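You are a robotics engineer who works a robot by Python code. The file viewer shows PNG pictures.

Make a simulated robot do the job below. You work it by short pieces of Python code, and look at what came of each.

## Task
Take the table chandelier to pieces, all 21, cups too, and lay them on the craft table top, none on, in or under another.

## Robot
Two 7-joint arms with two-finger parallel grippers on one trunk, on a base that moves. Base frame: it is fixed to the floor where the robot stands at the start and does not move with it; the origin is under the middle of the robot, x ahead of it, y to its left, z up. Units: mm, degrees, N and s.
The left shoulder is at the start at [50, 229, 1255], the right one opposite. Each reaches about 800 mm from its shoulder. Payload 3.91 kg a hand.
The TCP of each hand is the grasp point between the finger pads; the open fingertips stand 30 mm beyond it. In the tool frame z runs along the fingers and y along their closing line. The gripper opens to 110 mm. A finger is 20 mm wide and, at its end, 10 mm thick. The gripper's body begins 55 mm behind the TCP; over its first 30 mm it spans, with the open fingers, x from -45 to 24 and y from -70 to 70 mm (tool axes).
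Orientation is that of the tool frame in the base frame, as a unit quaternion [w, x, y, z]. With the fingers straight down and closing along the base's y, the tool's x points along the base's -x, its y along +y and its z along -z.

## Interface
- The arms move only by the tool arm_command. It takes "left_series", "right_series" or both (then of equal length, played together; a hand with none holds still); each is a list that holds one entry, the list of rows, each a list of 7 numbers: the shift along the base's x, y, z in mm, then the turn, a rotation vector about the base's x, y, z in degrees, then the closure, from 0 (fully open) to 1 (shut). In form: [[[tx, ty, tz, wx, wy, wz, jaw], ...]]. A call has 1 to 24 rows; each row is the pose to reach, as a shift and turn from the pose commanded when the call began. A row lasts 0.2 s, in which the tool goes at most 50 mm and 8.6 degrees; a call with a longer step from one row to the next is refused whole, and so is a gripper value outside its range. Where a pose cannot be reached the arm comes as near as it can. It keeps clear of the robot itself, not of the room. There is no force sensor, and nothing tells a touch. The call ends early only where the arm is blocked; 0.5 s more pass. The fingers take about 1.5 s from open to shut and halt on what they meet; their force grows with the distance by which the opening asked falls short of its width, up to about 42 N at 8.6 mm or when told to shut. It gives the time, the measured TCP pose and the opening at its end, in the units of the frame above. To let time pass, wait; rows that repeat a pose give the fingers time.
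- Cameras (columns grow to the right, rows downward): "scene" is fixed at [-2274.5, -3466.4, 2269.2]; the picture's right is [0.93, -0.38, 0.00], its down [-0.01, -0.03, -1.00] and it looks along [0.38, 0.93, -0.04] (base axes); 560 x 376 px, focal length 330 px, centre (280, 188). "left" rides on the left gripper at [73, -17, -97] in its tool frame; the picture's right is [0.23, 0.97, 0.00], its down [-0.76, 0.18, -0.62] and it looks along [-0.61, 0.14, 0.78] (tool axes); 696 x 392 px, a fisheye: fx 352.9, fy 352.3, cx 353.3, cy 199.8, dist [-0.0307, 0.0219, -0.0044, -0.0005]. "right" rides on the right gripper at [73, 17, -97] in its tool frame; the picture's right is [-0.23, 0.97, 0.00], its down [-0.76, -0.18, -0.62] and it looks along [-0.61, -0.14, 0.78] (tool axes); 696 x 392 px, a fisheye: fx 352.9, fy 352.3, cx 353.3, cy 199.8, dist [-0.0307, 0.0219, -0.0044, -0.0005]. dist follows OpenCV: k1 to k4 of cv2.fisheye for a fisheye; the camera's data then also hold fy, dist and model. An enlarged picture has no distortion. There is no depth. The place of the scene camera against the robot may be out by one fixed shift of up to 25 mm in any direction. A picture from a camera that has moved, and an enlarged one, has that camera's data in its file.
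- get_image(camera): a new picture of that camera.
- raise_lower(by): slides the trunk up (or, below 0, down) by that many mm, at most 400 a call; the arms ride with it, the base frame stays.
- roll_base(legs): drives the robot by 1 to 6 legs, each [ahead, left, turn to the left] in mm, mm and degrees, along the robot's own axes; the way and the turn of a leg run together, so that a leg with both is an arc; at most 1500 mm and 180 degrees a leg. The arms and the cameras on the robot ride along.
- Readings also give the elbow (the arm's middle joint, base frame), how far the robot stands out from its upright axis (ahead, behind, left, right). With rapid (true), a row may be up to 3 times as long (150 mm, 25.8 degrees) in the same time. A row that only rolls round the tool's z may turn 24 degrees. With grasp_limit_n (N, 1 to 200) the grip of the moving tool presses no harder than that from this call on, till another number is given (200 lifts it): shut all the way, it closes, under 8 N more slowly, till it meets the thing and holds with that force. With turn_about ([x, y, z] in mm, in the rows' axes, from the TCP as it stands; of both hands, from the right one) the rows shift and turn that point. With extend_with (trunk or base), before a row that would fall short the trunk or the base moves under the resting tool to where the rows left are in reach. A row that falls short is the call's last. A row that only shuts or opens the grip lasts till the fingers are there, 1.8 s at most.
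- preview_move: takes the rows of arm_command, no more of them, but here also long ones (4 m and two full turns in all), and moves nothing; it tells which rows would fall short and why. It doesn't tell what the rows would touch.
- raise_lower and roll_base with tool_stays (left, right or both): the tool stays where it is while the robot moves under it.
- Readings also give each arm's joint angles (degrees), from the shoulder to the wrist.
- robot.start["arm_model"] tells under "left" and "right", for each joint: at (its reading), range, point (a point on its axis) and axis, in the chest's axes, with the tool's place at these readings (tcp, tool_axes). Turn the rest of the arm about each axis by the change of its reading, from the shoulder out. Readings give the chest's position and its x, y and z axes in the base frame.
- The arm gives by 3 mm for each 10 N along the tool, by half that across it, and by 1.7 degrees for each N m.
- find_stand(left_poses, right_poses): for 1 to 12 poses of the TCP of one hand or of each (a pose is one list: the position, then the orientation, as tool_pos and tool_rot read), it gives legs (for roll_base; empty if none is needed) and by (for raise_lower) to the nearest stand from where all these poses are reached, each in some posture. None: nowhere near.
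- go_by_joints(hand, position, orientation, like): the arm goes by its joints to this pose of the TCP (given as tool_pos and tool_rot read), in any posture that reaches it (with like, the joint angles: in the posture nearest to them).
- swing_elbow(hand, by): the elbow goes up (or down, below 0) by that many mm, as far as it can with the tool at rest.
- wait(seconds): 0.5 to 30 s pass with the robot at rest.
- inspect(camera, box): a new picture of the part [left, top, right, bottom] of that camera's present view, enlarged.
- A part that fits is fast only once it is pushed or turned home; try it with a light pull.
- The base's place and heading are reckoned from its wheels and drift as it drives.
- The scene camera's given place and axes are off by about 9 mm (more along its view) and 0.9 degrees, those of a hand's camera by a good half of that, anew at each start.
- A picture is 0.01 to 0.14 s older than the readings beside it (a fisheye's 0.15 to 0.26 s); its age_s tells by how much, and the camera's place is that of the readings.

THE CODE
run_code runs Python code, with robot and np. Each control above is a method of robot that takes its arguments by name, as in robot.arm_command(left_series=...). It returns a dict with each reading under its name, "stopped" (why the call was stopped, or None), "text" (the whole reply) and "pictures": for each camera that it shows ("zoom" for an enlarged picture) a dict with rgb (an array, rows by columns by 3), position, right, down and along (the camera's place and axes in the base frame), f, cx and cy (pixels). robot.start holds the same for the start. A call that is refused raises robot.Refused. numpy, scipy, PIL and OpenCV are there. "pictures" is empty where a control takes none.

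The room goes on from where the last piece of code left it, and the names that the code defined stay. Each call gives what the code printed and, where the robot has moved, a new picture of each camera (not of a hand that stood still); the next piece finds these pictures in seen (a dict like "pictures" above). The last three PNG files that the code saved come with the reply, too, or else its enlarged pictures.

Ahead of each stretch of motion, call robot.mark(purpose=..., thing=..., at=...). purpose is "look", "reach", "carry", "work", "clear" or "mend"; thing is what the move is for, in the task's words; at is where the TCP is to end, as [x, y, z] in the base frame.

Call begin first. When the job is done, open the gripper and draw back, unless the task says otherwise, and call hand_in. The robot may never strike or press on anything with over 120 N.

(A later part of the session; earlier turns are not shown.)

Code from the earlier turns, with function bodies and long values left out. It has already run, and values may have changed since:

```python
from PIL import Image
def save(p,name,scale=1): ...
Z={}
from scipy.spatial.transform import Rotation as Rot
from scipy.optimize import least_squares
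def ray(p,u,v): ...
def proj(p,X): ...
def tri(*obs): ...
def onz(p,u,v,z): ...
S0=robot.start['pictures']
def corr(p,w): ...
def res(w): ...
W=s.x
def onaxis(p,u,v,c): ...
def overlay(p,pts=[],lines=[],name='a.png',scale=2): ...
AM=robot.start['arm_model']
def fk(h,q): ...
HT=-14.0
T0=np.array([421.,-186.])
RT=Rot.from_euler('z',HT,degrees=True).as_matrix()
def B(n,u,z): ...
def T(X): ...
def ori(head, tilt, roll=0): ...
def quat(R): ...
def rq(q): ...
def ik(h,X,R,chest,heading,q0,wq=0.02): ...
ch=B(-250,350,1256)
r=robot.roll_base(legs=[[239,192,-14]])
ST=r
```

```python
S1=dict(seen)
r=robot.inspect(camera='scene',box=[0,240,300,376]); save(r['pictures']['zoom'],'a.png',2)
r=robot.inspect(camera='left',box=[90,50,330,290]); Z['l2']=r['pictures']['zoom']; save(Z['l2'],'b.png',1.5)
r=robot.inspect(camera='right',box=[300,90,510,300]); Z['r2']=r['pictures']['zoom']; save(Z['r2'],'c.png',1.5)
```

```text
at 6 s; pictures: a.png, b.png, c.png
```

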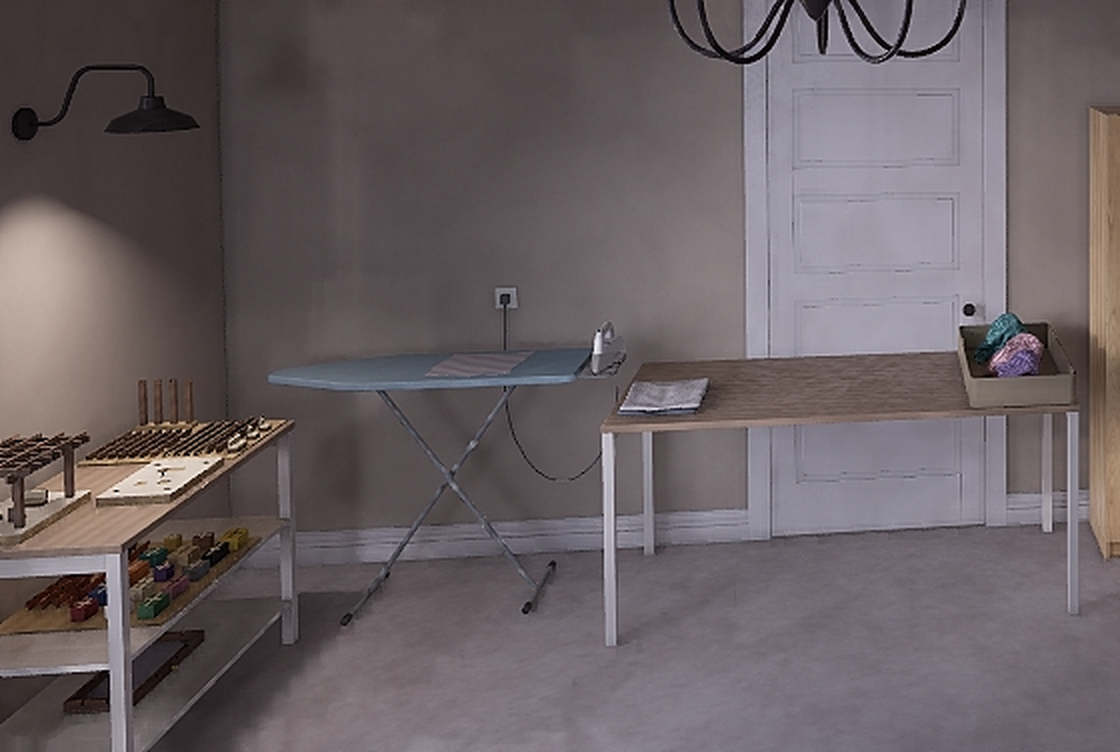

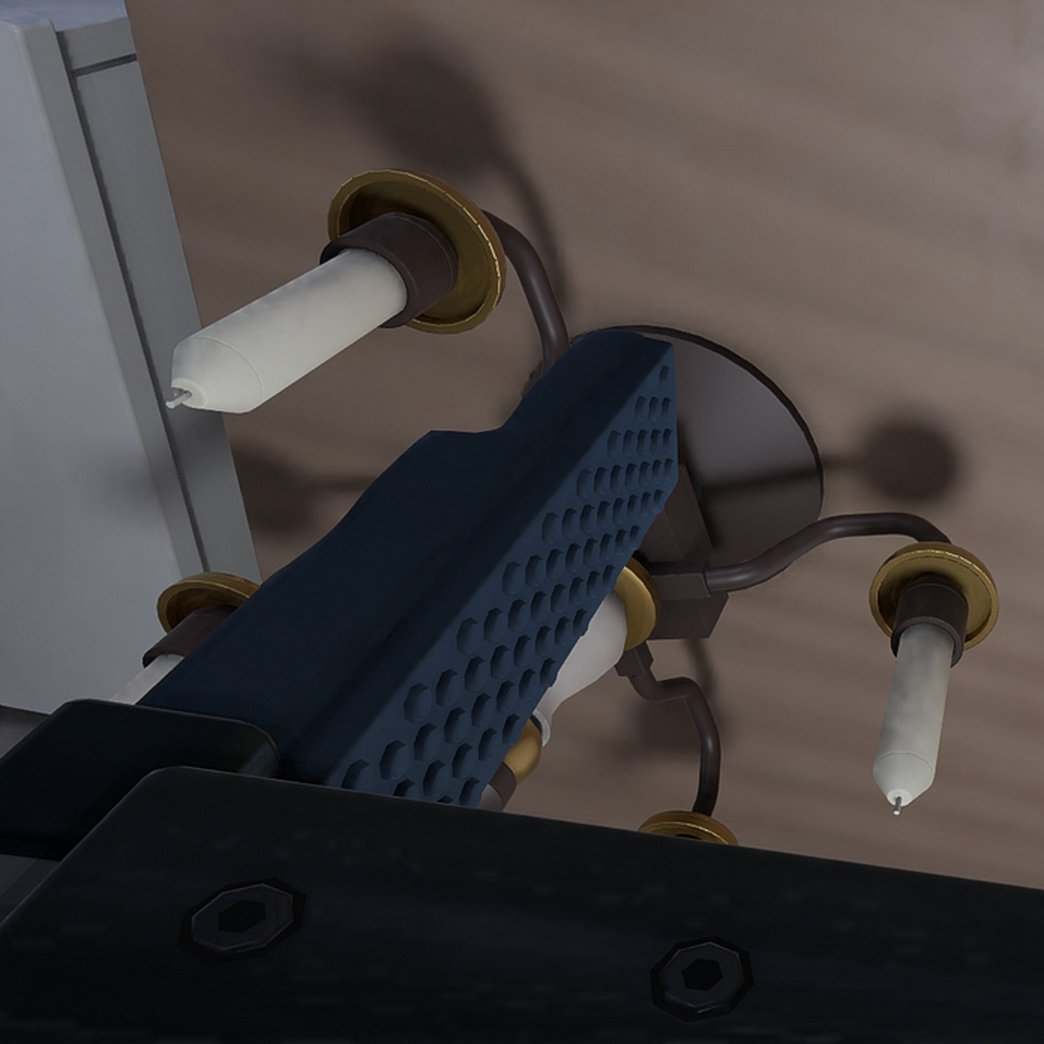

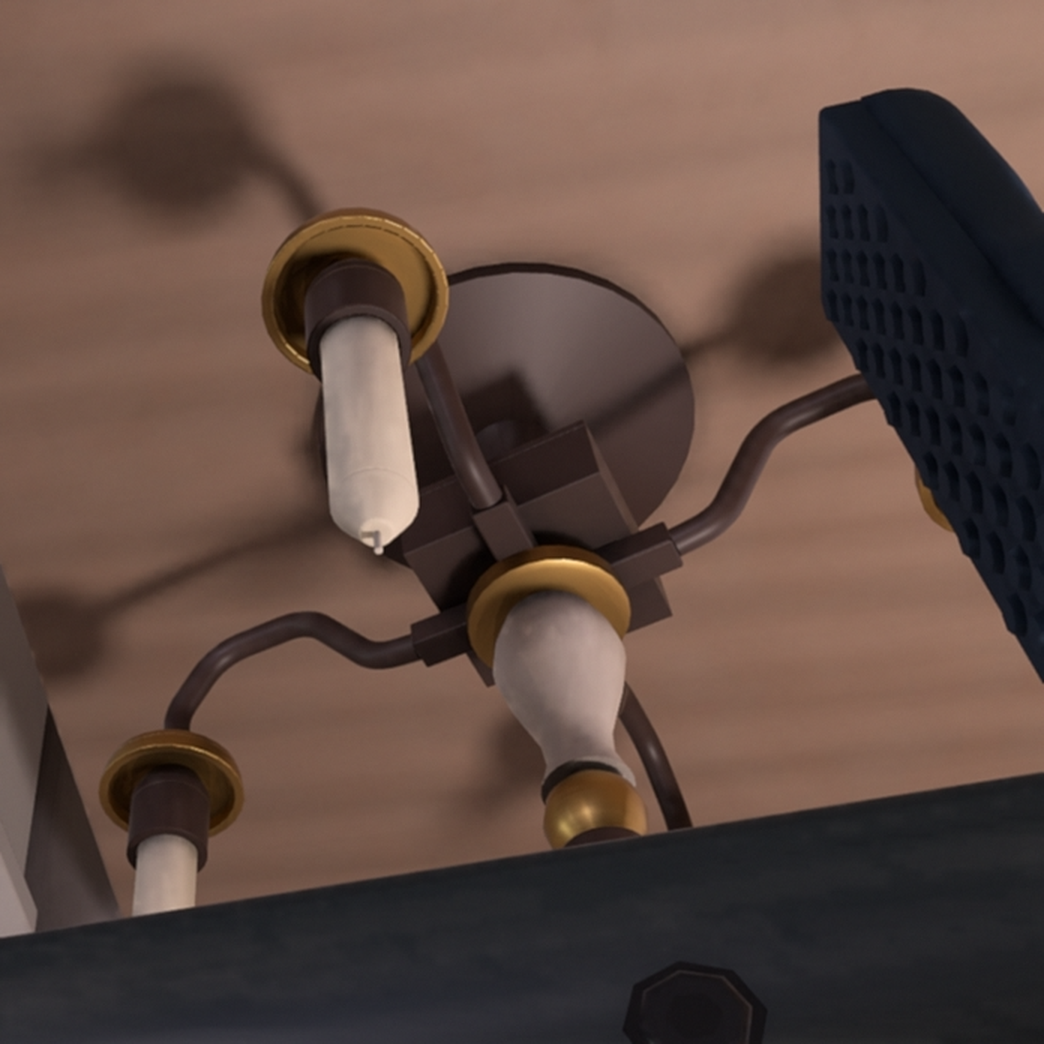

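```python
def tr(name,*obs,sc=1.5):
    X,e=tri(*[(Z[k],u/sc,v/sc) for k,u,v in obs]);print(name,X,'T',T(X),e);return X
tr('wickA',('l2',170,405),('r2',379,551))
tr('topA',('l2',190,393),('r2',374,533))
tr('cupA',('l2',367,288),('r2',359,350))
tr('dishA',('l2',413,255),('r2',355,299))
tr('barB end top near',('l2',704,574),('r2',675,540))
tr('barB end top far',('l2',707,594),('r2',682,564))
tr('hub corner top',('l2',710,565),('r2',601,472))
tr('hub corner bot',('l2',683,465),('r2',583,421))
tr('hub far corner',('l2',709,636),('r2',672,616))
def circ(p,pts,z,sc=1.5):
    P=np.array([onz(p,u/sc,v/sc,z) for u,v in pts])
    s=least_squares(lambda c:np.hypot(P[:,0]-c[0],P[:,1]-c[1])-c[2],[P[:,0].mean(),P[:,1].mean(),30]);return np.r_[T([s.x[0],s.x[1],z]),s.x[2]],s.fun
for z in (940,950):
    print('dishA',circ(Z['r2'],[(263,300),(447,300),(355,218),(290,240),(425,245),(290,360),(425,350)],z),circ(Z['l2'],[(329,215),(390,176),(460,205),(502,275),(480,322),(440,333)],z))
    print('dishB',circ(Z['l2'],[(870,597),(930,552),(998,605),(975,643),(885,630)],z),'dishD',circ(Z['r2'],[(100,790),(170,742),(243,790),(222,828),(120,824)],z))
print('foot',circ(Z['r2'],[(520,273),(450,284),(620,298),(693,400),(660,500),(315,430)],817),circ(Z['l2'],[(700,343),(790,405),(822,490),(805,545),(620,331)],817))
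for nm,p,pts in(('l',S1['left'],[(668,146),(570,78),(390,0),(573,277),(112,20),(118,150)]),('r',S1['right'],[(249,43),(300,29),(450,12),(690,14),(275,150),(310,250)])):
    print(nm,[T(onz(p,u,v,810)) for u,v in pts])
```

```text
wickA [ 600.1  -55.8 1076.9] T [ 142.3  169.7 1076.9] [0.5, 0.5]
topA [ 600.9  -56.9 1068.2] T [ 143.3  168.8 1068.2] [0.6, 0.6]
cupA [602.7 -56.7 981.6] T [145.  169.5 981.6] [0.1, 0.1]
dishA [601.9 -56.  952.6] T [144.1 169.9 952.6] [0.7, 0.7]
barB end top near [753.5   8.1 926.6] T [275.6 268.7 926.6] [1.6, 1.6]
barB end top far [764.2   7.6 927.7] T [286.2 270.9 927.7] [1.8, 1.8]
hub corner top [784.  -13.8 853.6] T [310.6 254.9 853.6] [10.2, 10.2]
hub corner bot [722.4  -9.1 881.6] T [249.7 244.6 881.6] [1.7, 1.7]
hub far corner [800.   -2.6 913.6] T [323.4 269.6 913.6] [2.0, 2.0]
dishA (array([153.1, 169. , 940. ,  28.8]), array([-0.4,  0. , -0.2,  0.6, -0.2,  0. ,  0.2])) (array([149.8, 164.8, 940. ,  28.8]), array([ 0.6, -0.9,  0.2,  0.7, -0.6, -0.1]))
dishB (array([251. , 373.6, 940. ,  28.4]), array([ 0.4, -0.4,  0.6, -0.5, -0.1])) dishD (array([361.3,  66.3, 940. ,  28.7]), array([ 0. ,  0.1, -0.2,  0.2, -0.1]))
dishA (array([147.4, 169.3, 950. ,  28.2]), array([-0.4,  0. , -0.2,  0.6, -0.2,  0. ,  0.2])) (array([144.9, 170. , 950. ,  28. ]), array([ 0.6, -0.8,  0.2,  0.7, -0.6, -0.1]))
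dishB (array([243.6, 373.6, 950. ,  27.7]), array([ 0.4, -0.4,  0.6, -0.5, -0.1])) dishD (array([350.7,  69. , 950. ,  28. ]), array([ 0. ,  0.1, -0.2,  0.2, -0.1]))
foot (array([300.8, 218.2, 817. ,  80. ]), array([-0.1,  0. , -0.3,  0.7, -0.5,  0.1])) (array([292.8, 224. , 817. ,  77.5]), array([-0.6,  0.4, -0.1, -0. ,  0.3]))
l [array([  -3.6, 1156.1,  810. ]), array([-11.2, 780. , 810. ]), array([-11.5, 438.5, 810. ]), array([ 455.1, 1177.2,  810. ]), array([ 97.6, -11. , 810. ]), array([367. ,  -7.8, 810. ])]
r [array([ -4.8,  -5.6, 810. ]), array([ -7. ,  81.7, 810. ]), array([  1.3, 319.3, 810. ]), array([-20.1, 886.3, 810. ]), array([202.8, -19.3, 810. ]), array([474.4, -21.9, 810. ])]
at 6 s; pictures: none, as the robot has not moved
```

```python
from scipy.spatial.transform import Slerp
CMD={h:[np.array(ST[h+'_tool_pos']),rq(ST[h+'_tool_rot']),0.0] for h in('left','right')}
def O(head,tilt): return ori(head,tilt,180)     # camera on the robot's side
def jaw(w): return float(np.clip(1-w/110.,0,1))
def G(n,u,z,R,back=0):  # TCP such that the point (n,u,z) lies 'back' mm beyond it
    return B(n,u,z)-R.apply([0,0,back])
def dense(start,wps,blend):
    P=[np.array(start[0],float)];Rs=[start[1]];J=[start[2]]
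    for w in wps:
        P.append(np.array(w[0],float) if w[0] is not None else P[-1]);Rs.append(w[1] if len(w)>1 and w[1] is not None else Rs[-1]);J.append(w[2] if len(w)>2 and w[2] is not None else J[-1])
    L=[max(np.linalg.norm(P[i+1]-P[i]),np.degrees((Rs[i+1]*Rs[i].inv()).magnitude())*5.6,1e-3) for i in range(len(P)-1)]
    s=np.r_[0,np.cumsum(L)];N=max(int(s[-1]),20);ss=np.linspace(0,s[-1],N+1);ds=ss[1]
    X=np.array([np.interp(ss,s,np.array(P)[:,k]) for k in range(3)]).T
    Q=Slerp(s,Rot.concatenate(Rs))(ss).as_quat()
    for i in range(1,len(Q)):
        if Q[i]@Q[i-1]<0:Q[i]=-Q[i]
    A=np.c_[X,Q];k=min(int(blend/ds),N-1)
    if k>0 and len(wps)>1:
        Ap=np.r_[2*A[0]-A[k:0:-1],A,2*A[-1]-A[-2:-k-2:-1]];ker=np.ones(2*k+1)/(2*k+1)
        A=np.array([np.convolve(Ap[:,c],ker,'valid') for c in range(7)]).T
    return ss,A,np.interp(ss,s,J)
def prof(n,r0=0.25,r1=0.35):
    t=np.linspace(0,1,401);v=np.minimum(1,np.minimum(0.12+t/r0,0.06+(1-t)/r1));c=np.cumsum(v);c=(c-c[0])/(c[-1]-c[0])
    return np.interp(np.arange(1,n+1)/n,t,c)
def plan(paths,v=44,blend=20,nmin=2):
    D={h:dense(CMD[h],w,blend) for h,w in paths.items()}
    Lm=max(d[0][-1] for d in D.values());n=nmin
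    while np.diff(np.r_[0,prof(n)]).max()*Lm>v:n+=1
    out={}
    for h,(ss,A,J) in D.items():
        s=prof(n)*ss[-1]
        a=np.array([np.interp(s,ss,A[:,c]) for c in range(7)]).T
        out[h]=[[a[i,:3],Rot.from_quat(a[i,3:]),float(np.interp(s[i],ss,J))] for i in range(n)]
    return out
def rows(h,poses):
    p0,R0,_=CMD[h]
    return [[float(x) for x in np.r_[p-p0,np.degrees((R*R0.inv()).as_rotvec()),j]] for p,R,j in poses]
def report(r,hs):
    for h in hs:
        d=np.array(r[h+'_tool_pos'])-CMD[h][0];a=np.degrees((rq(r[h+'_tool_rot'])*CMD[h][1].inv()).as_rotvec())
        print(h,'T',T(r[h+'_tool_pos']),'dev',RT.T@d,RT.T@a,'w',r[h+'_width'],'q',np.array(r[h+'_joint angles']).round(0),'elb',T(r[h+'_elbow']).round(0),'t',r['time'])
class Halt(Exception):pass
def play(pl,quiet=False,**kw):
    global ST
    n=len(next(iter(pl.values())));k=int(np.ceil(n/24));m=int(np.ceil(n/k))
    for i in range(0,n,m):
        r=robot.arm_command(**{h+'_series':[rows(h,p[i:i+m])] for h,p in pl.items()},**kw);ST=r
        for h,p in pl.items():CMD[h]=list(p[i:i+m][-1])
        if r['stopped'] or 'short' in r['text']:
            print(r['text']);report(r,pl)
            raise Halt(r['stopped'])
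    if not quiet:report(r,pl)
    return r
def go(v=44,blend=20,quiet=False,kw={},**paths): return play(plan(paths,v,blend),quiet,**kw)
def prev(v=44,blend=20,**paths):
    pl=plan(paths,v,blend);n=len(next(iter(pl.values())));idx=np.unique(np.linspace(0,n-1,min(n,24)).round().astype(int))
    r=robot.preview_move(**{h+'_series':[rows(h,[p[i] for i in idx])] for h,p in pl.items()});print(n,r['text']);return r
def grip(h,j,lim=None):
    kw={} if lim is None else dict(grasp_limit_n=lim)
    return play({h:[[CMD[h][0],CMD[h][1],j]]},**kw)
def mark(p,t,X): robot.mark(purpose=p,thing=t,at=[round(float(x),1) for x in X])
PA,PB,PC,PD,PO=map(np.array,([145,170.],[244,374.],[450,272.],[351,69.],[297,221.]))
RB=O(-10,20);RD=O(0,25)
prev(left=[(G(*PB,1035,RB,90),RB,jaw(60)),(G(*PB,1035,RB,8),)])
prev(right=[(G(*PD,1035,RD,90),RD,jaw(60)),(G(*PD,1035,RD,8),),(G(*PD,945,RD,22),)])
RA=O(15,10)
prev(right=[(G(*PA,1035,RA,90),RA,jaw(60)),(G(*PA,1035,RA,8),),(G(*PA,945,RA,22),)])
```

```text
10 every row is in reach
17 every row is in reach
12 every row is in reach
at 6 s; pictures: scene
```

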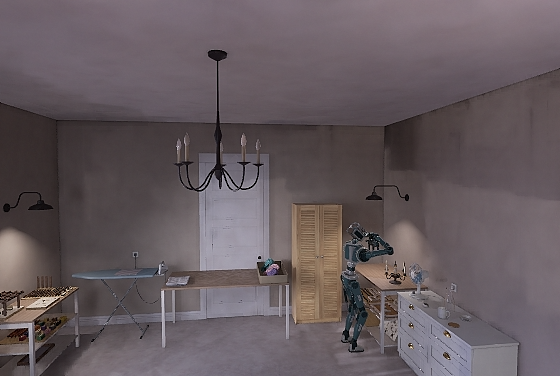

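```python
mark('reach','candles',G(*PB,1035,RB,95))
go(left=[(G(*PB,1035,RB,95),RB,jaw(64))],right=[(G(*PA,1035,RA,95),RA,jaw(64))])
def zoomat(cam,X,half=90,key=None,name=None,sc=1.5,pts=[]):
    p=robot.get_image(camera=cam)['pictures'][cam]
    if cam=='scene':p=corr(p,W)
    u,v=proj(p,X)[0];H,Wd=p['rgb'].shape[:2]
    hx=half*(1.49 if cam=='scene' else 1)
    u=np.clip(u,hx,Wd-hx);v=np.clip(v,half,H-half)
    z=robot.inspect(camera=cam,box=[int(u-hx),int(v-half),int(u+hx),int(v+half)])['pictures']['zoom']
    if cam=='scene':z=corr(z,W)
    if key:Z[key]=z
    if name:overlay(z,pts=pts,name=name,scale=sc)
    return z
zoomat('left',B(*PB,1010),110,'l3','a.png',pts=[B(*PB,1068),B(*PB,982)])
zoomat('right',B(*PA,1010),110,'r3','b.png',pts=[B(*PA,1068),B(*PA,982)])
```

```text
left T [ 211.3  380.2 1125.5] dev [-0.7  0.6  1.2] [-0.1 -0.1 -0. ] w 63.9 q [ 95.  34. -88. 101.  79. -83.  55.] elb [  -0.  652. 1278.] t 8.9
right T [ 129.   162.9 1128.8] dev [-0.  -2.9  0.2] [-0.1  0.2  0. ] w 63.6 q [  96.   38.  -85.  115.  -91.   92. -115.] elb [  30. -136. 1283.] t 8.9
at 9 s; pictures: scene, right, left, a.png, b.png
```

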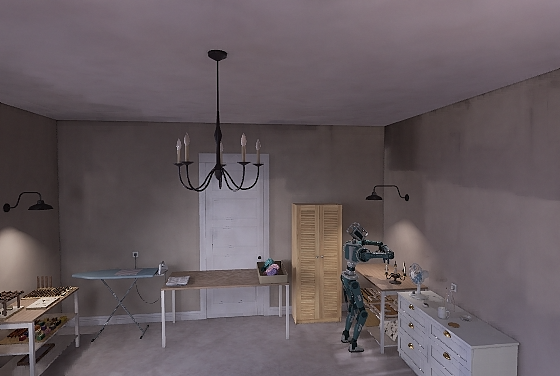

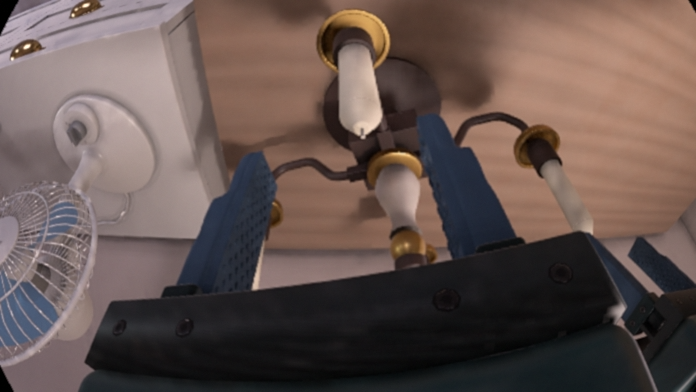

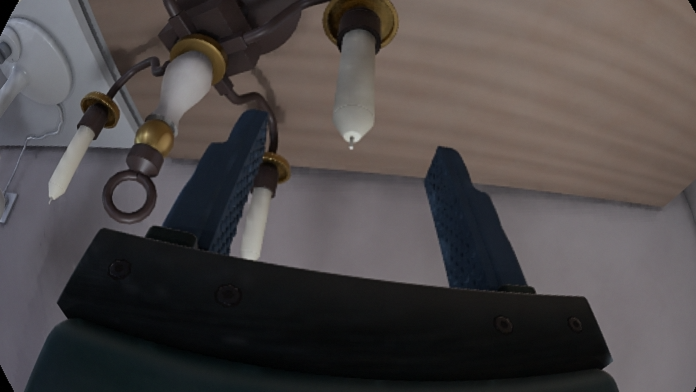

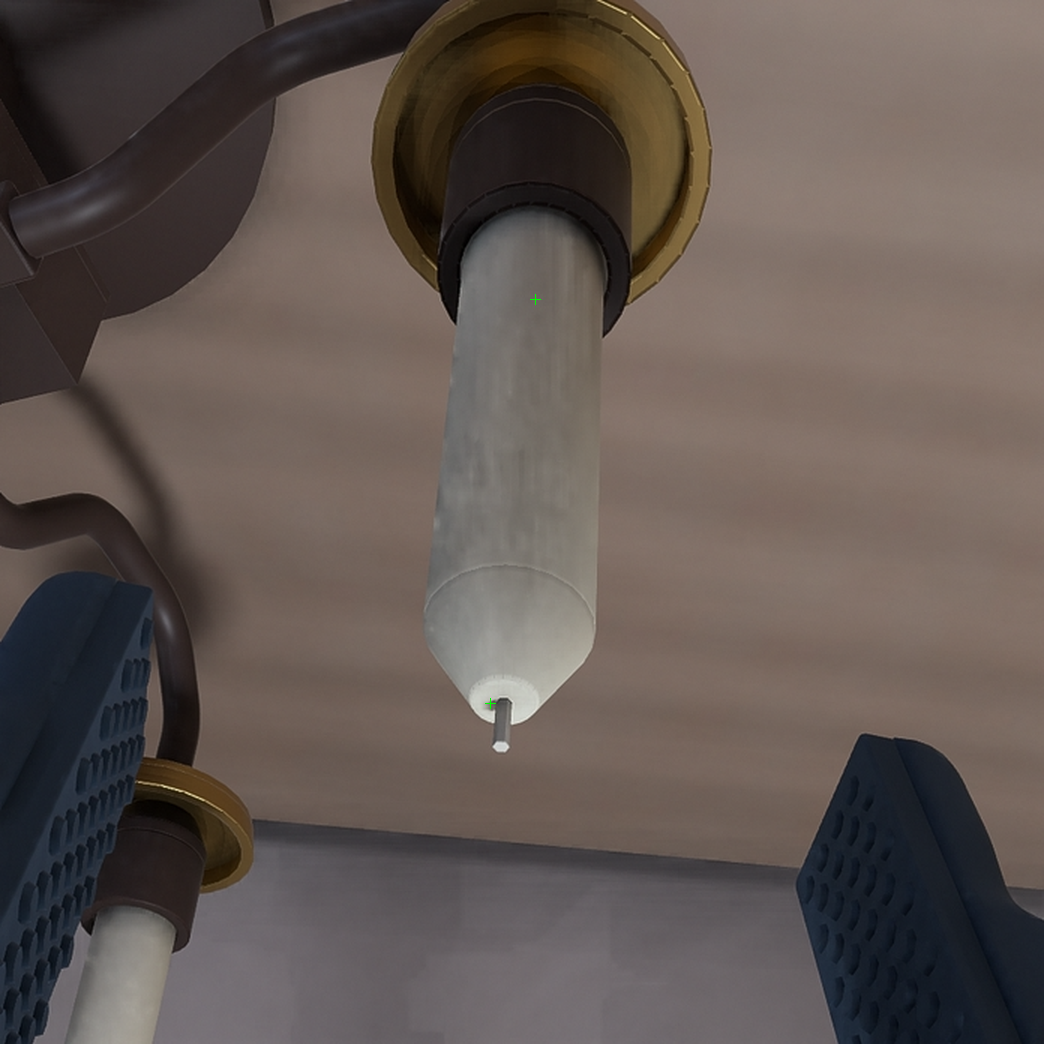

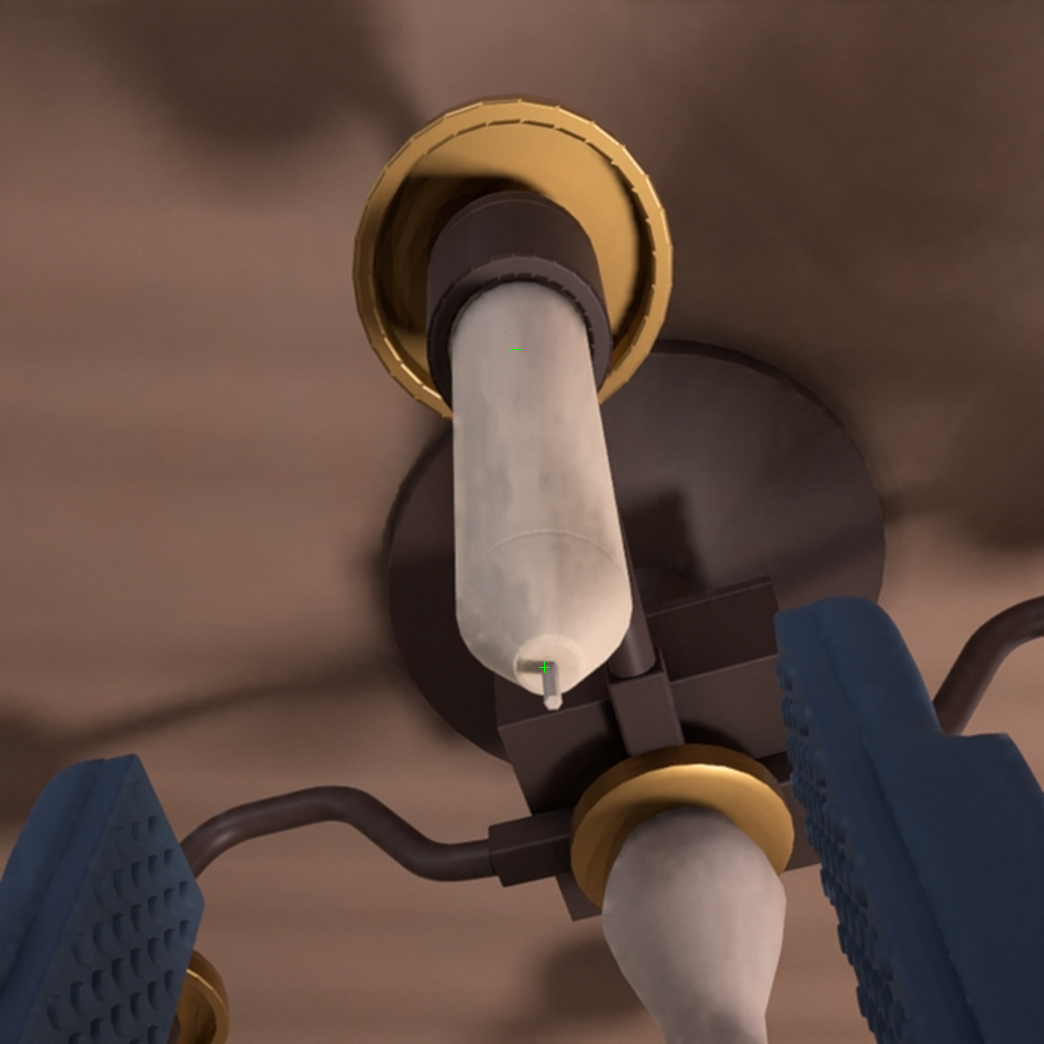

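```python
def intool(h,p,u,v,axis,val,st=None):
    st=st or ST;R=rq(st[h+'_tool_rot']);o,d=ray(p,u,v);o=R.inv().apply(o-np.array(st[h+'_tool_pos']));d=R.inv().apply(d)
    return o+d*(val-o[axis])/d[axis]
for h,k,pts in(('left','l3',[(152,588),(863,735),(797,880)]),('right','r3',[(135,756),(203,905),(777,614)])):
    print(h,ST[h+'_width'],[intool(h,Z[k],u/1.5,v/1.5,2,30) for u,v in pts])
for h,pts in(('left',[(220,106),(219,141),(479,157),(465,190)]),('right',[(215,164),(232,196),(473,109),(474,145)])):
    print(h,[intool(h,S0[h],u,v,2,30,robot.start) for u,v in pts])
tr('wickB',('l3',501,747),('l2',896,812))
tr('wickA',('r3',553,705),('l2',170,405),('r2',379,551))
for k,pts in (('l3',[(372,155),(400,248),(710,155),(690,240),(680,50),(410,50)]),('r3',[(354,270),(515,102),(672,262),(400,382),(630,375),(410,145),(620,140)])):
    print(k,circ(Z[k],pts,951))
print(circ(Z['l3'],[(438,280),(535,184),(632,285),(465,212),(605,213),(455,322),(607,333)],982))
print(circ(Z['r3'],[(427,345),(520,257),(612,345),(455,281),(587,282),(450,405),(600,385)],982))
zoomat('left',B(*PO,1010),110,'l3c','a.png',pts=[B(*PO,z) for z in (935,1017,1045,1063,1103)])
```

```text
left 63.9 [array([ 12., -38.,  30.]), array([12.3, 33.3, 30. ]), array([-6.2, 33.1, 30. ])]
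right 63.6 [array([  9.5, -37.1,  30. ]), array([ -9.9, -37.1,  30. ]), array([10.2, 28.7, 30. ])]
left [array([ 11.2, -58.4,  30. ]), array([ -5.7, -58.2,  30. ]), array([12.1, 54.5, 30. ]), array([-6.5, 55.5, 30. ])]
right [array([  8.2, -61.5,  30. ]), array([-10.7, -61.3,  30. ]), array([ 8.4, 52.7, 30. ]), array([-8.9, 52.2, 30. ])]
wickB [ 736.8  123.3 1085.6] T [ 231.6  376.5 1085.6] [0.2, 0.2]
wickA [ 600.   -55.4 1077.8] T [ 142.1  170.1 1077.8] [0.9, 0.9, 0.4]
l3 (array([240.8, 372.7, 951. ,  28.7]), array([ 0.1,  0.3, -0.3, -0.2,  0.7, -0.5]))
r3 (array([146.5, 171.1, 951. ,  28.5]), array([ 0.1, -0. , -0.1,  0. , -0. , -0.2,  0.2]))
(array([240.5, 373.6, 982. ,  15.2]), array([ 0.2, -0.1,  0.2, -0.2,  0.1,  0.1, -0.3]))
(array([145. , 170.6, 982. ,  15. ]), array([ 0.1, -0.3,  0.2,  0.2,  0.1, -0.1, -0.1]))
at 9 s; pictures: a.png
```

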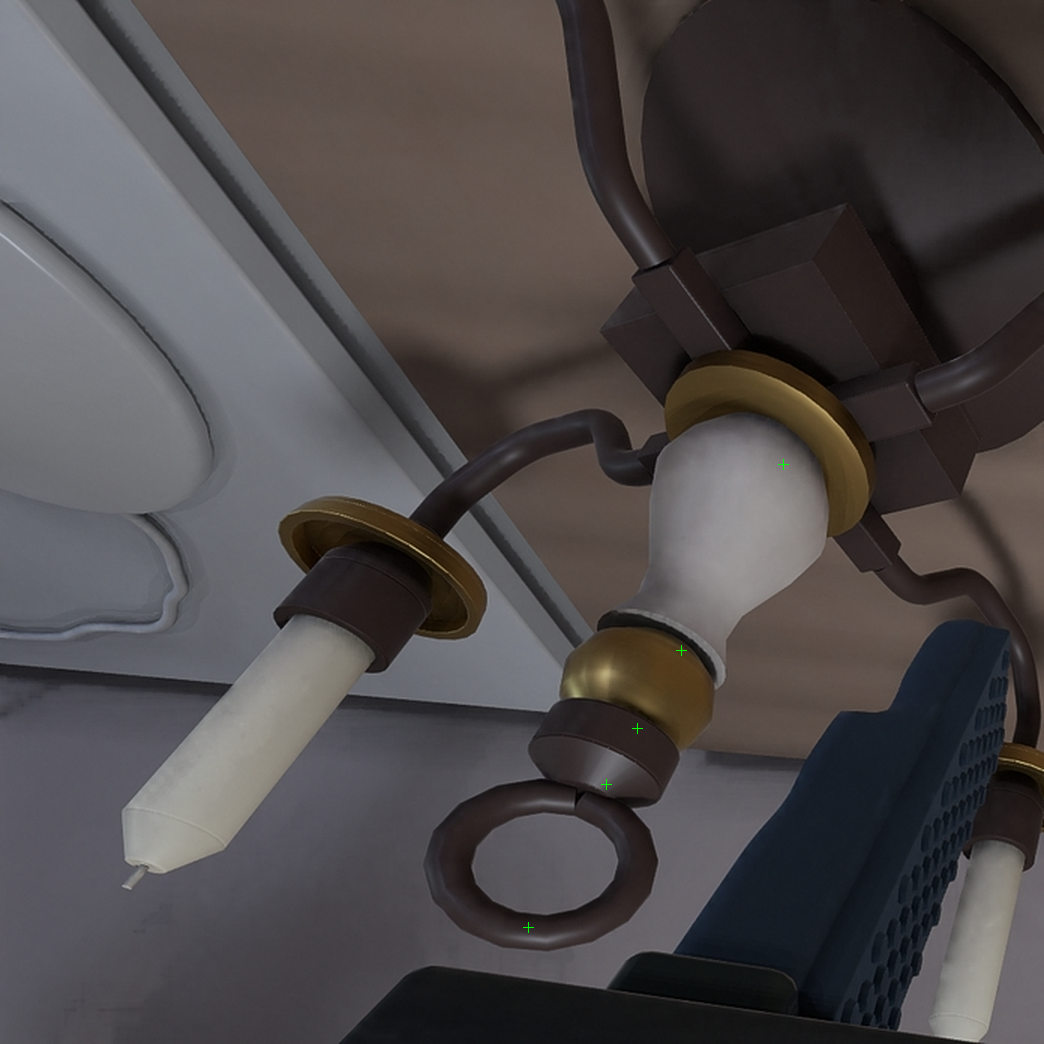

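```python
r=robot.get_image(camera='left');print(r['text'])
zoomat('left',G(*PB,1035,RB,65),120,'l3f','a.png')
zoomat('right',G(*PA,1035,RA,65),120,'r3f','b.png')
zoomat('right',B(*PB,1000),70,'r3b','c.png')
```

```text
taken
at 9 s; pictures: a.png, b.png, c.png
```

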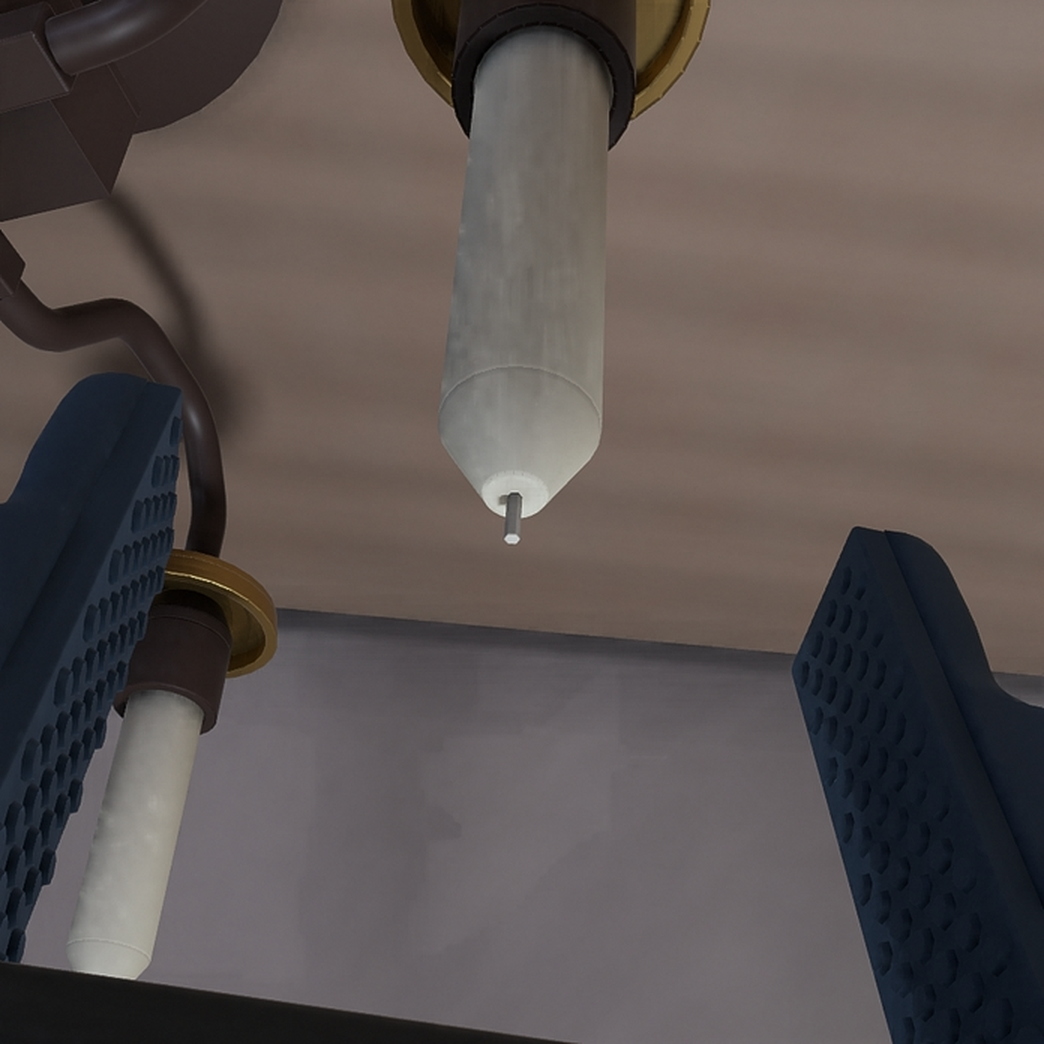

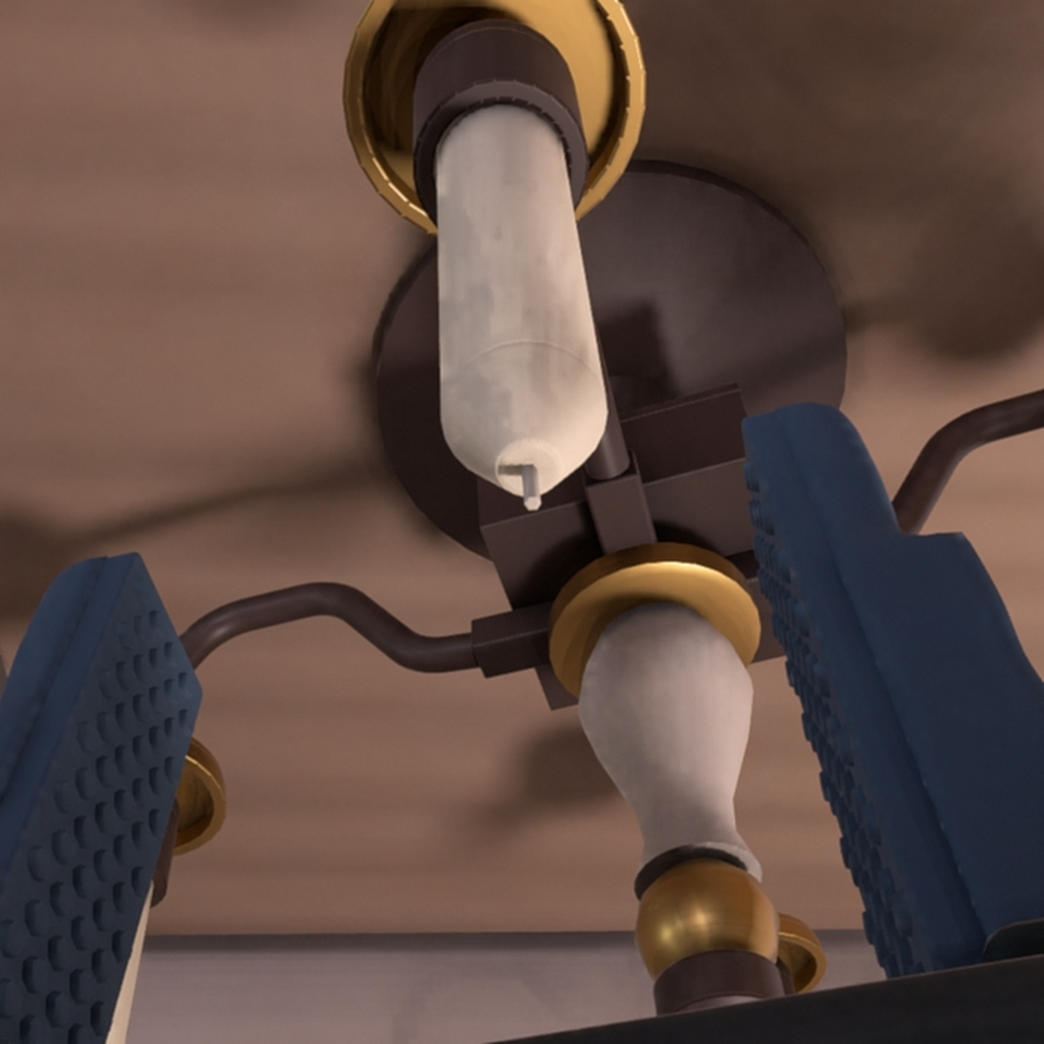

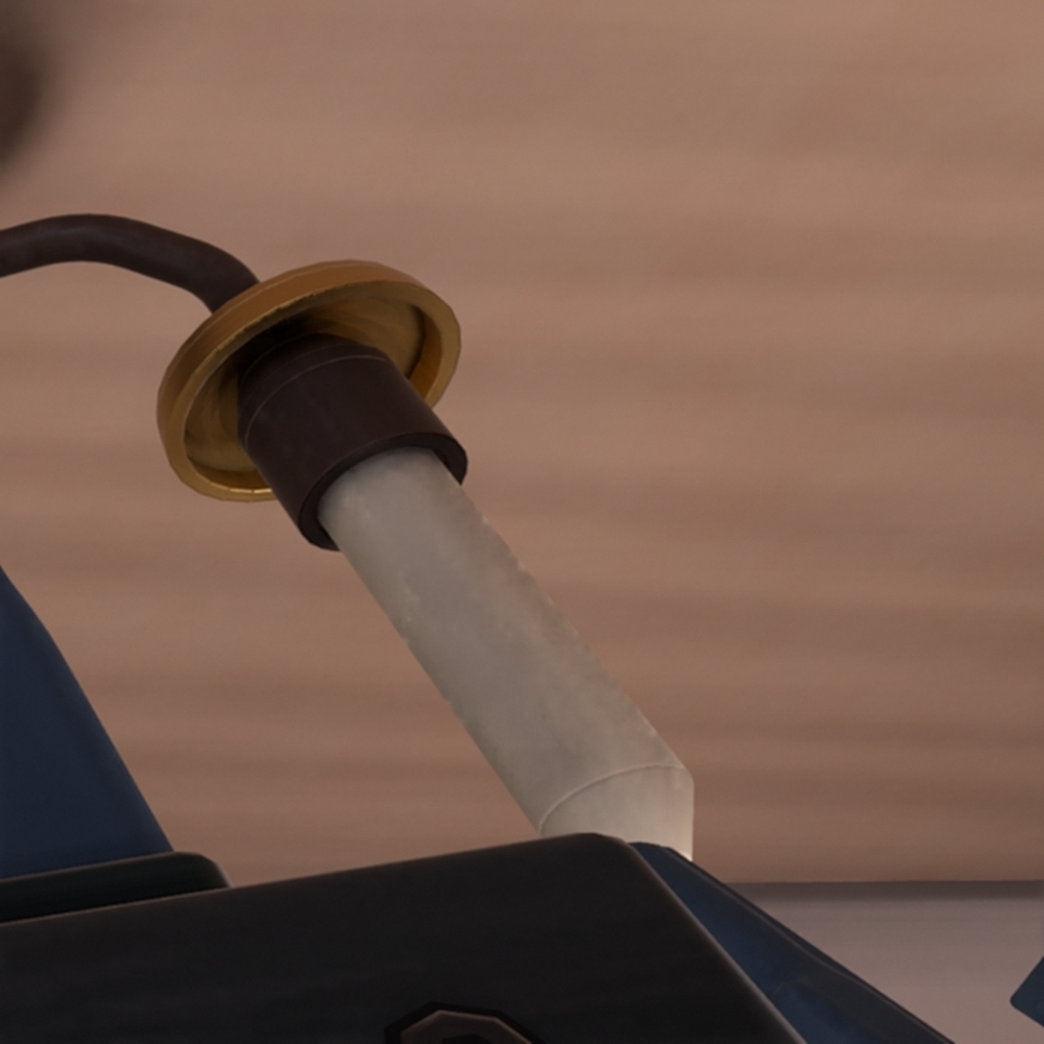

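```python
CC={'left':np.zeros(6),'right':np.zeros(6)}
def fix(p,h,c=None):
    c=CC[h] if c is None else c
    A=np.array([p['right'],p['down'],p['along']]).T
    A2=A@Rot.from_rotvec(np.radians(c[3:])).as_matrix();q=dict(p)
    q['position']=np.array(p['position'])+A@c[:3];q['right'],q['down'],q['along']=A2.T;return q
OBS={
'wickA':[('l2',170,405),('r2',379,551),('r3',553,705)],
'topA':[('l2',190,393),('r2',374,533),('r3',549,664)],
'wickB':[('l2',896,812),('l3',501,747)],
'hubABbot':[('l2',683,465),('r2',583,421),('r3',771,576),('l3c',848,204)],
'hubABtop':[('r2',601,472),('l3c',815,263)],
'hubADtop':[('r2',404,552),('r3',498,728),('l3c',601,331)],
'hubBCtop':[('l2',709,636),('r2',672,616),('l3c',958,496)],
'hubCDtop':[('r2',487,686),('r3',573,920)],
'barA1':[('r2',474,515),('r3',609,685),('l3c',634,278)],
'barA2':[('r2',508,500),('r3',663,671),('l3c',677,260)],
'barB1':[('l2',704,574),('r2',675,540),('l3c',908,378)],
'barB2':[('l2',707,594),('r2',682,564),('l3c',929,423)],
'barD1':[('r2',415,641),('r3',492,849)],
'barD2':[('r2',427,667),('r3',505,886)],
'barD0':[('r2',411,625),('r3',488,826)],
'cupB':[('l3',535,281),('r3b',385,491),('l2',927,646)],
}
HK={'l':'left','r':'right'};names=list(OBS)
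X0=np.array([tri(*[(Z[k],u/1.5,v/1.5) for k,u,v in OBS[n]])[0] for n in names])
FT=[('left',S0['left'],[(220,106,1,-1),(219,141,-1,-1),(479,157,1,1),(465,190,-1,1)]),('right',S0['right'],[(215,164,1,-1),(232,196,-1,-1),(473,109,1,1),(474,145,-1,1)])]
def resb(x):
    c={'left':x[:6],'right':x[6:12]};f=x[12:15];X=x[15:].reshape(-1,3);out=[]
    for n,P in zip(names,X):
        for k,u,v in OBS[n]:
            h=HK[k[0]];o,d=ray(fix(Z[k],h,c[h]),u/1.5,v/1.5);e=P-o;out+=list((e-d*(e@d))/0.7)
    for h,p,pts in FT:
        R=rq(robot.start[h+'_tool_rot'])
        for u,v,sx,sy in pts:
            P=np.array(robot.start[h+'_tool_pos'])+R.apply([sx*f[0],sy*f[1],f[2]]);o,d=ray(fix(p,h,c[h]),u,v);e=P-o;out+=list((e-d*(e@d))/0.8)
    return np.r_[out,x[:3]/3,x[3:6]/.35,x[6:9]/3,x[9:12]/.35,(f-[10,55,30])/1.5]
s=least_squares(resb,np.r_[np.zeros(12),10,55,30,X0.ravel()],loss='soft_l1')
print(s.x[:15].round(2).tolist(),np.sqrt((s.fun**2).mean()),np.abs(s.fun).max())
for n,P in zip(names,s.x[15:].reshape(-1,3)):print(n,T(P))
CC={'left':s.x[:6].copy(),'right':s.x[6:12].copy()}
ZF={k:fix(p,HK[k[0]]) for k,p in Z.items() if k[0] in 'lr'}
for k,pts in (('l3',[(372,155),(400,248),(710,155),(690,240),(680,50),(410,50)]),('r3',[(354,270),(515,102),(672,262),(400,382),(630,375),(410,145),(620,140)]),('r2',[(100,790),(170,742),(243,790),(222,828),(120,824)]),('l3c',[(279,530),(340,510),(430,548),(482,605),(465,637),(300,568)])):
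    print(k,circ(ZF[k],pts,951))
```

```text
[1.42, 1.4, 2.77, -0.26, -0.23, 0.38, 3.14, -1.0, 0.28, 0.11, 0.27, 0.39, 8.98, 56.26, 29.93] 0.38861318044173604 1.2506032165660308
wickA [ 140.2  174.5 1079.7]
topA [ 140.5  174.2 1071.8]
wickB [ 235.8  377.3 1085. ]
hubABbot [242.9 249.4 893.4]
hubABtop [243.4 249.9 925.3]
hubADtop [267.  177.9 925. ]
hubBCtop [313.8 273.1 926.1]
hubCDtop [335.7 201.6 928. ]
barA1 [245.5 203.8 936.1]
barA2 [242.  216.4 934.4]
barB1 [267.1 272.5 938.5]
barB2 [279.8 274.5 937.5]
barD1 [304.5 177.  930.9]
barD2 [308.5 180.2 941.3]
barD0 [304.9 176.3 921.2]
cupB [240.8 375.4 987.7]
l3 (array([245.1, 374.2, 951. ,  28.7]), array([ 0.1,  0.3, -0.4, -0.2,  0.7, -0.5]))
r3 (array([145. , 176.2, 951. ,  28.4]), array([ 0.1, -0. , -0.1, -0. ,  0. , -0.2,  0.2]))
r2 (array([347.2,  75.4, 951. ,  27.8]), array([ 0.1,  0.1, -0.2,  0.2, -0.2]))
l3c (array([346.4,  68.5, 951. ,  29.4]), array([-0.3, -0.6,  0.8, -0.2, -0.3,  0.5]))
at 9 s; pictures: none, as the robot has not moved
```

```python
def plan(paths,v=44,blend=20,nmin=2):
    D={h:dense(CMD[h],w,blend) for h,w in paths.items()}
    Lm=max(d[0][-1] for d in D.values());n=nmin
    while np.diff(np.r_[0,prof(n)]).max()*Lm>v:n+=1
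    out={}
    for h,(ss,A,J) in D.items():
        s=prof(n)*ss[-1]
        a=np.array([np.interp(s,ss,A[:,c]) for c in range(7)]).T
        # the jaw aim is a step function: each leg asks for its end value from its first row on
        Jn=J.copy()
        dJ=np.round(np.diff(J),9)
        for i in range(len(J)-2,-1,-1):
            if dJ[i]!=0: Jn[i]=Jn[i+1] if (i+1<len(dJ) and dJ[i+1]*dJ[i]>0) else J[i+1]
        out[h]=[[a[i,:3],Rot.from_quat(a[i,3:]),float(Jn[min(len(J)-1,int(round(s[i]/ss[-1]*(len(J)-1))))])] for i in range(n)]
    return out
_z0=zoomat
def zoomat(cam,X,half=90,key=None,name=None,sc=1.5,pts=[],lines=[]):
    p=robot.get_image(camera=cam)['pictures'][cam]
    f=(lambda q:corr(q,W)) if cam=='scene' else (lambda q:fix(q,cam))
    u,v=proj(f(p),X)[0];H,Wd=p['rgb'].shape[:2]
    hx=half*(1.49 if cam=='scene' else 1)
    u=np.clip(u,hx,Wd-hx);v=np.clip(v,half,H-half)
    z=robot.inspect(camera=cam,box=[int(u-hx),int(v-half),int(u+hx),int(v+half)])['pictures']['zoom']
    if key:Z[key]=z;ZF[key]=f(z)
    z=f(z)
    if name:overlay(z,pts=pts,lines=lines,name=name,scale=sc)
    return z
PB=np.array([241,375.5])
mark('reach','candle',G(*PB,1040,RB,10))
go(left=[(G(*PB,1040,RB,10),RB)],v=35)
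zoomat('left',B(*PB,1020),130,'l4','a.png',pts=[B(*PB,1040),B(*PB,985)])
zoomat('right',B(*PB,1000),70,'r4','b.png')
```

```text
left T [ 235.5  375.2 1049.1] dev [-2.1 -0.9 -0.3] [ 0.   0.1 -0. ] w 63.9 q [ 88.  31. -93.  95.  72. -74.  54.] elb [   9.  637. 1246.] t 10.0
at 10 s; pictures: scene, left, a.png, b.png
```

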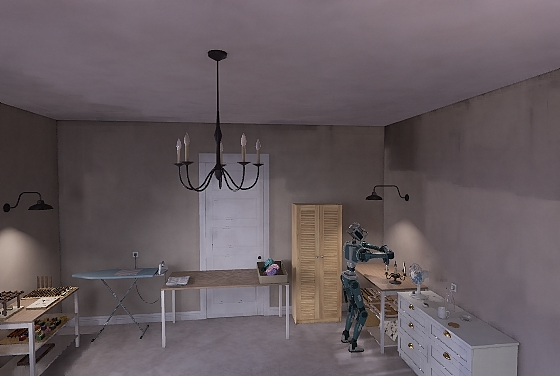

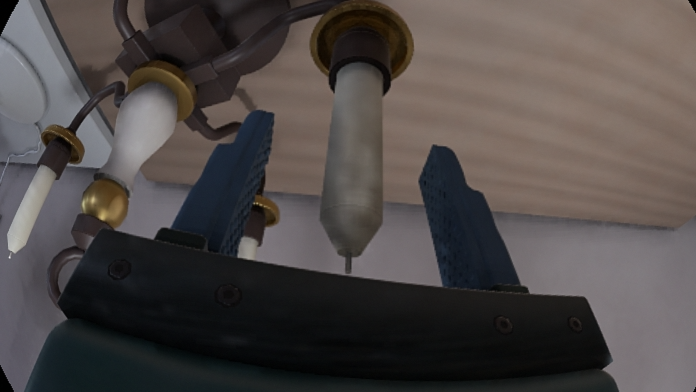

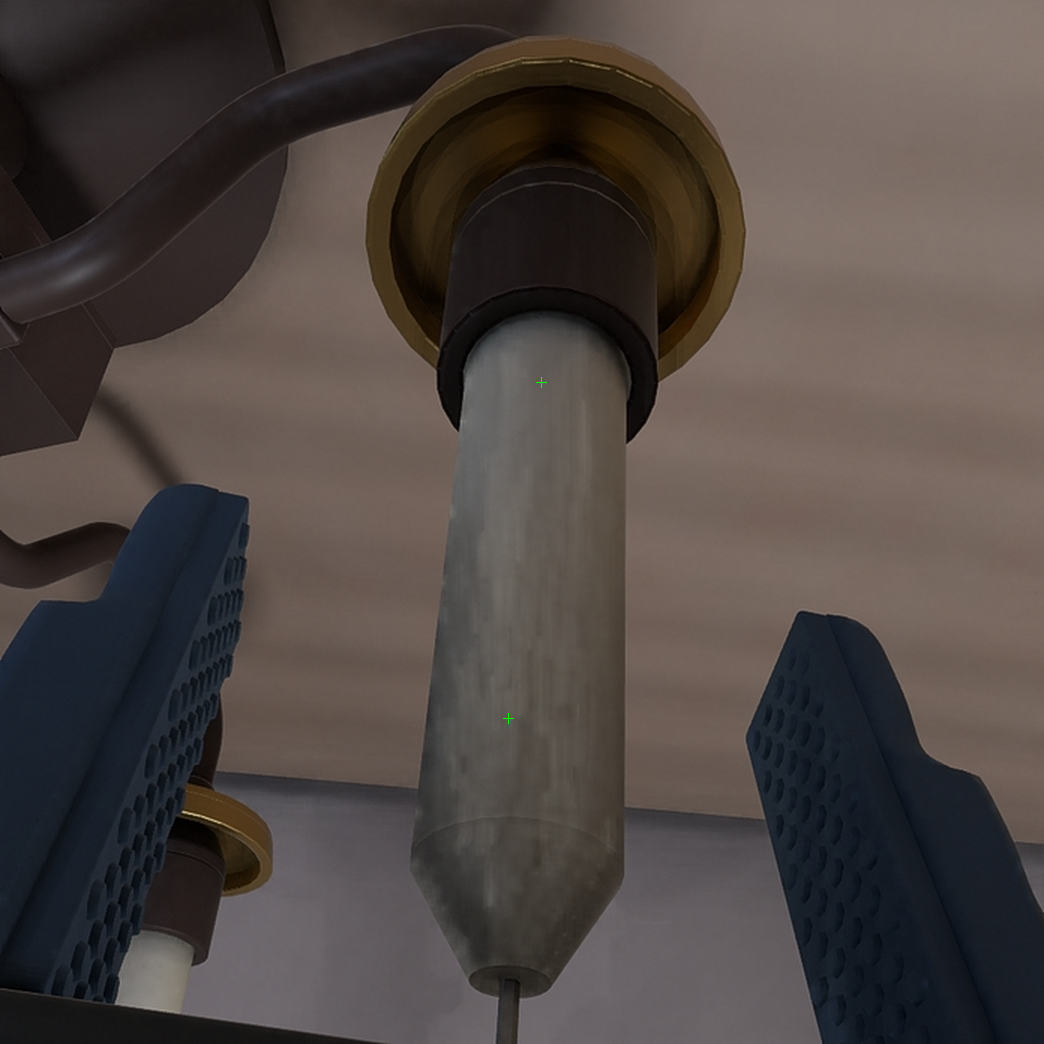

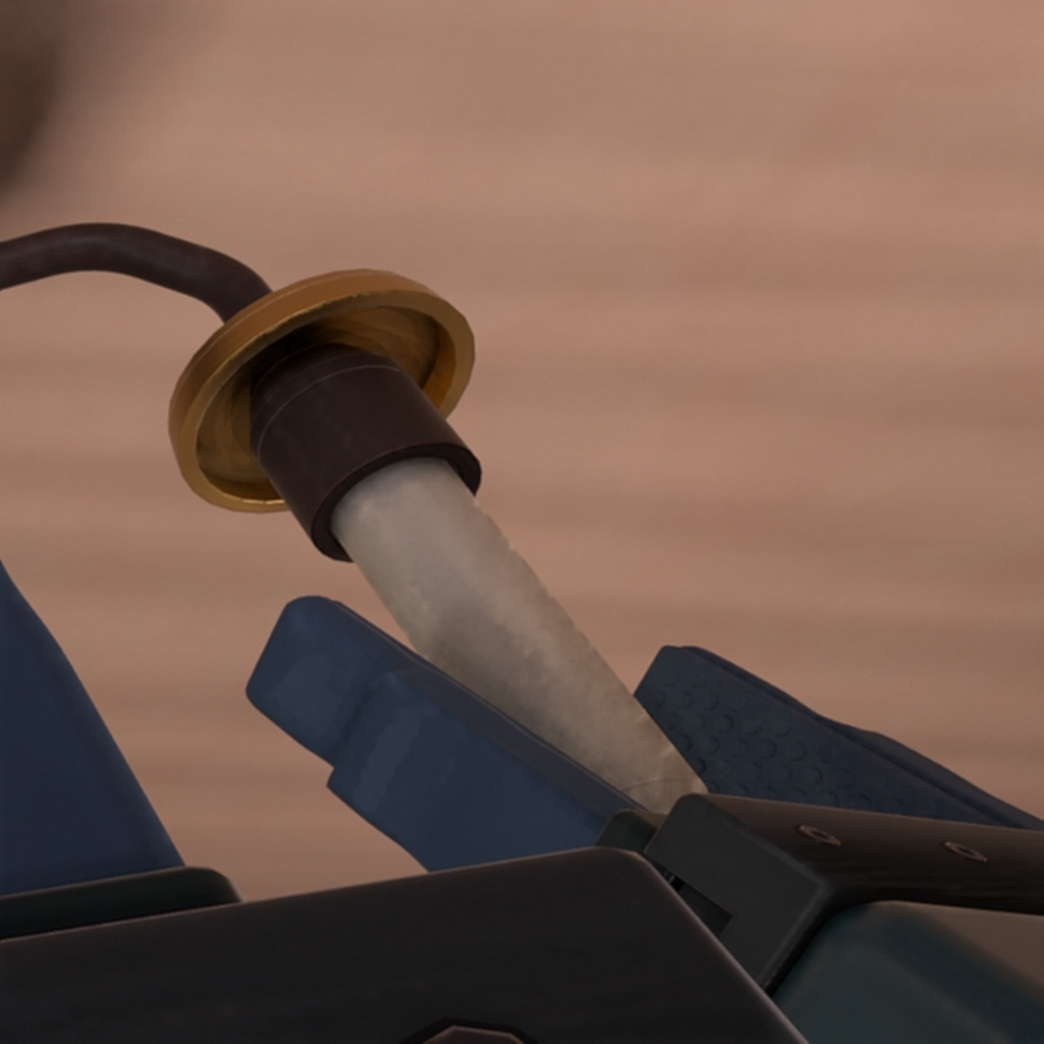

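```python
def up(h,dz): return CMD[h][0]+np.array([0,0,dz])
mark('work','candle',up('left',6))
grip('left',1.0,18)
z1=zoomat('right',B(*PB,1000),70,'r5')
go(left=[(up('left',6),)],v=3)
z2=zoomat('right',B(*PB,1000),70,'r6')
def pair(a,b,name,sc=1):
    im=Image.fromarray(np.hstack([a['rgb'],b['rgb']]).astype(np.uint8));im.resize((int(im.width*sc),int(im.height*sc))).save(name)
pair(z1,z2,'a.png')
```

```text
left T [ 235.6  375.2 1049.2] dev [-2.  -0.9 -0.2] [-0.1 -0.  -0.2] w 21.1 q [ 88.  31. -92.  95.  72. -74.  54.] elb [   9.  637. 1246.] t 12.5
left T [ 236.7  375.9 1056.2] dev [-0.9 -0.2  0.8] [ 0.   0.1 -0. ] w 20.9 q [ 89.  31. -92.  95.  73. -75.  53.] elb [   9.  637. 1248.] t 13.6
at 14 s; pictures: scene, left, a.png
```

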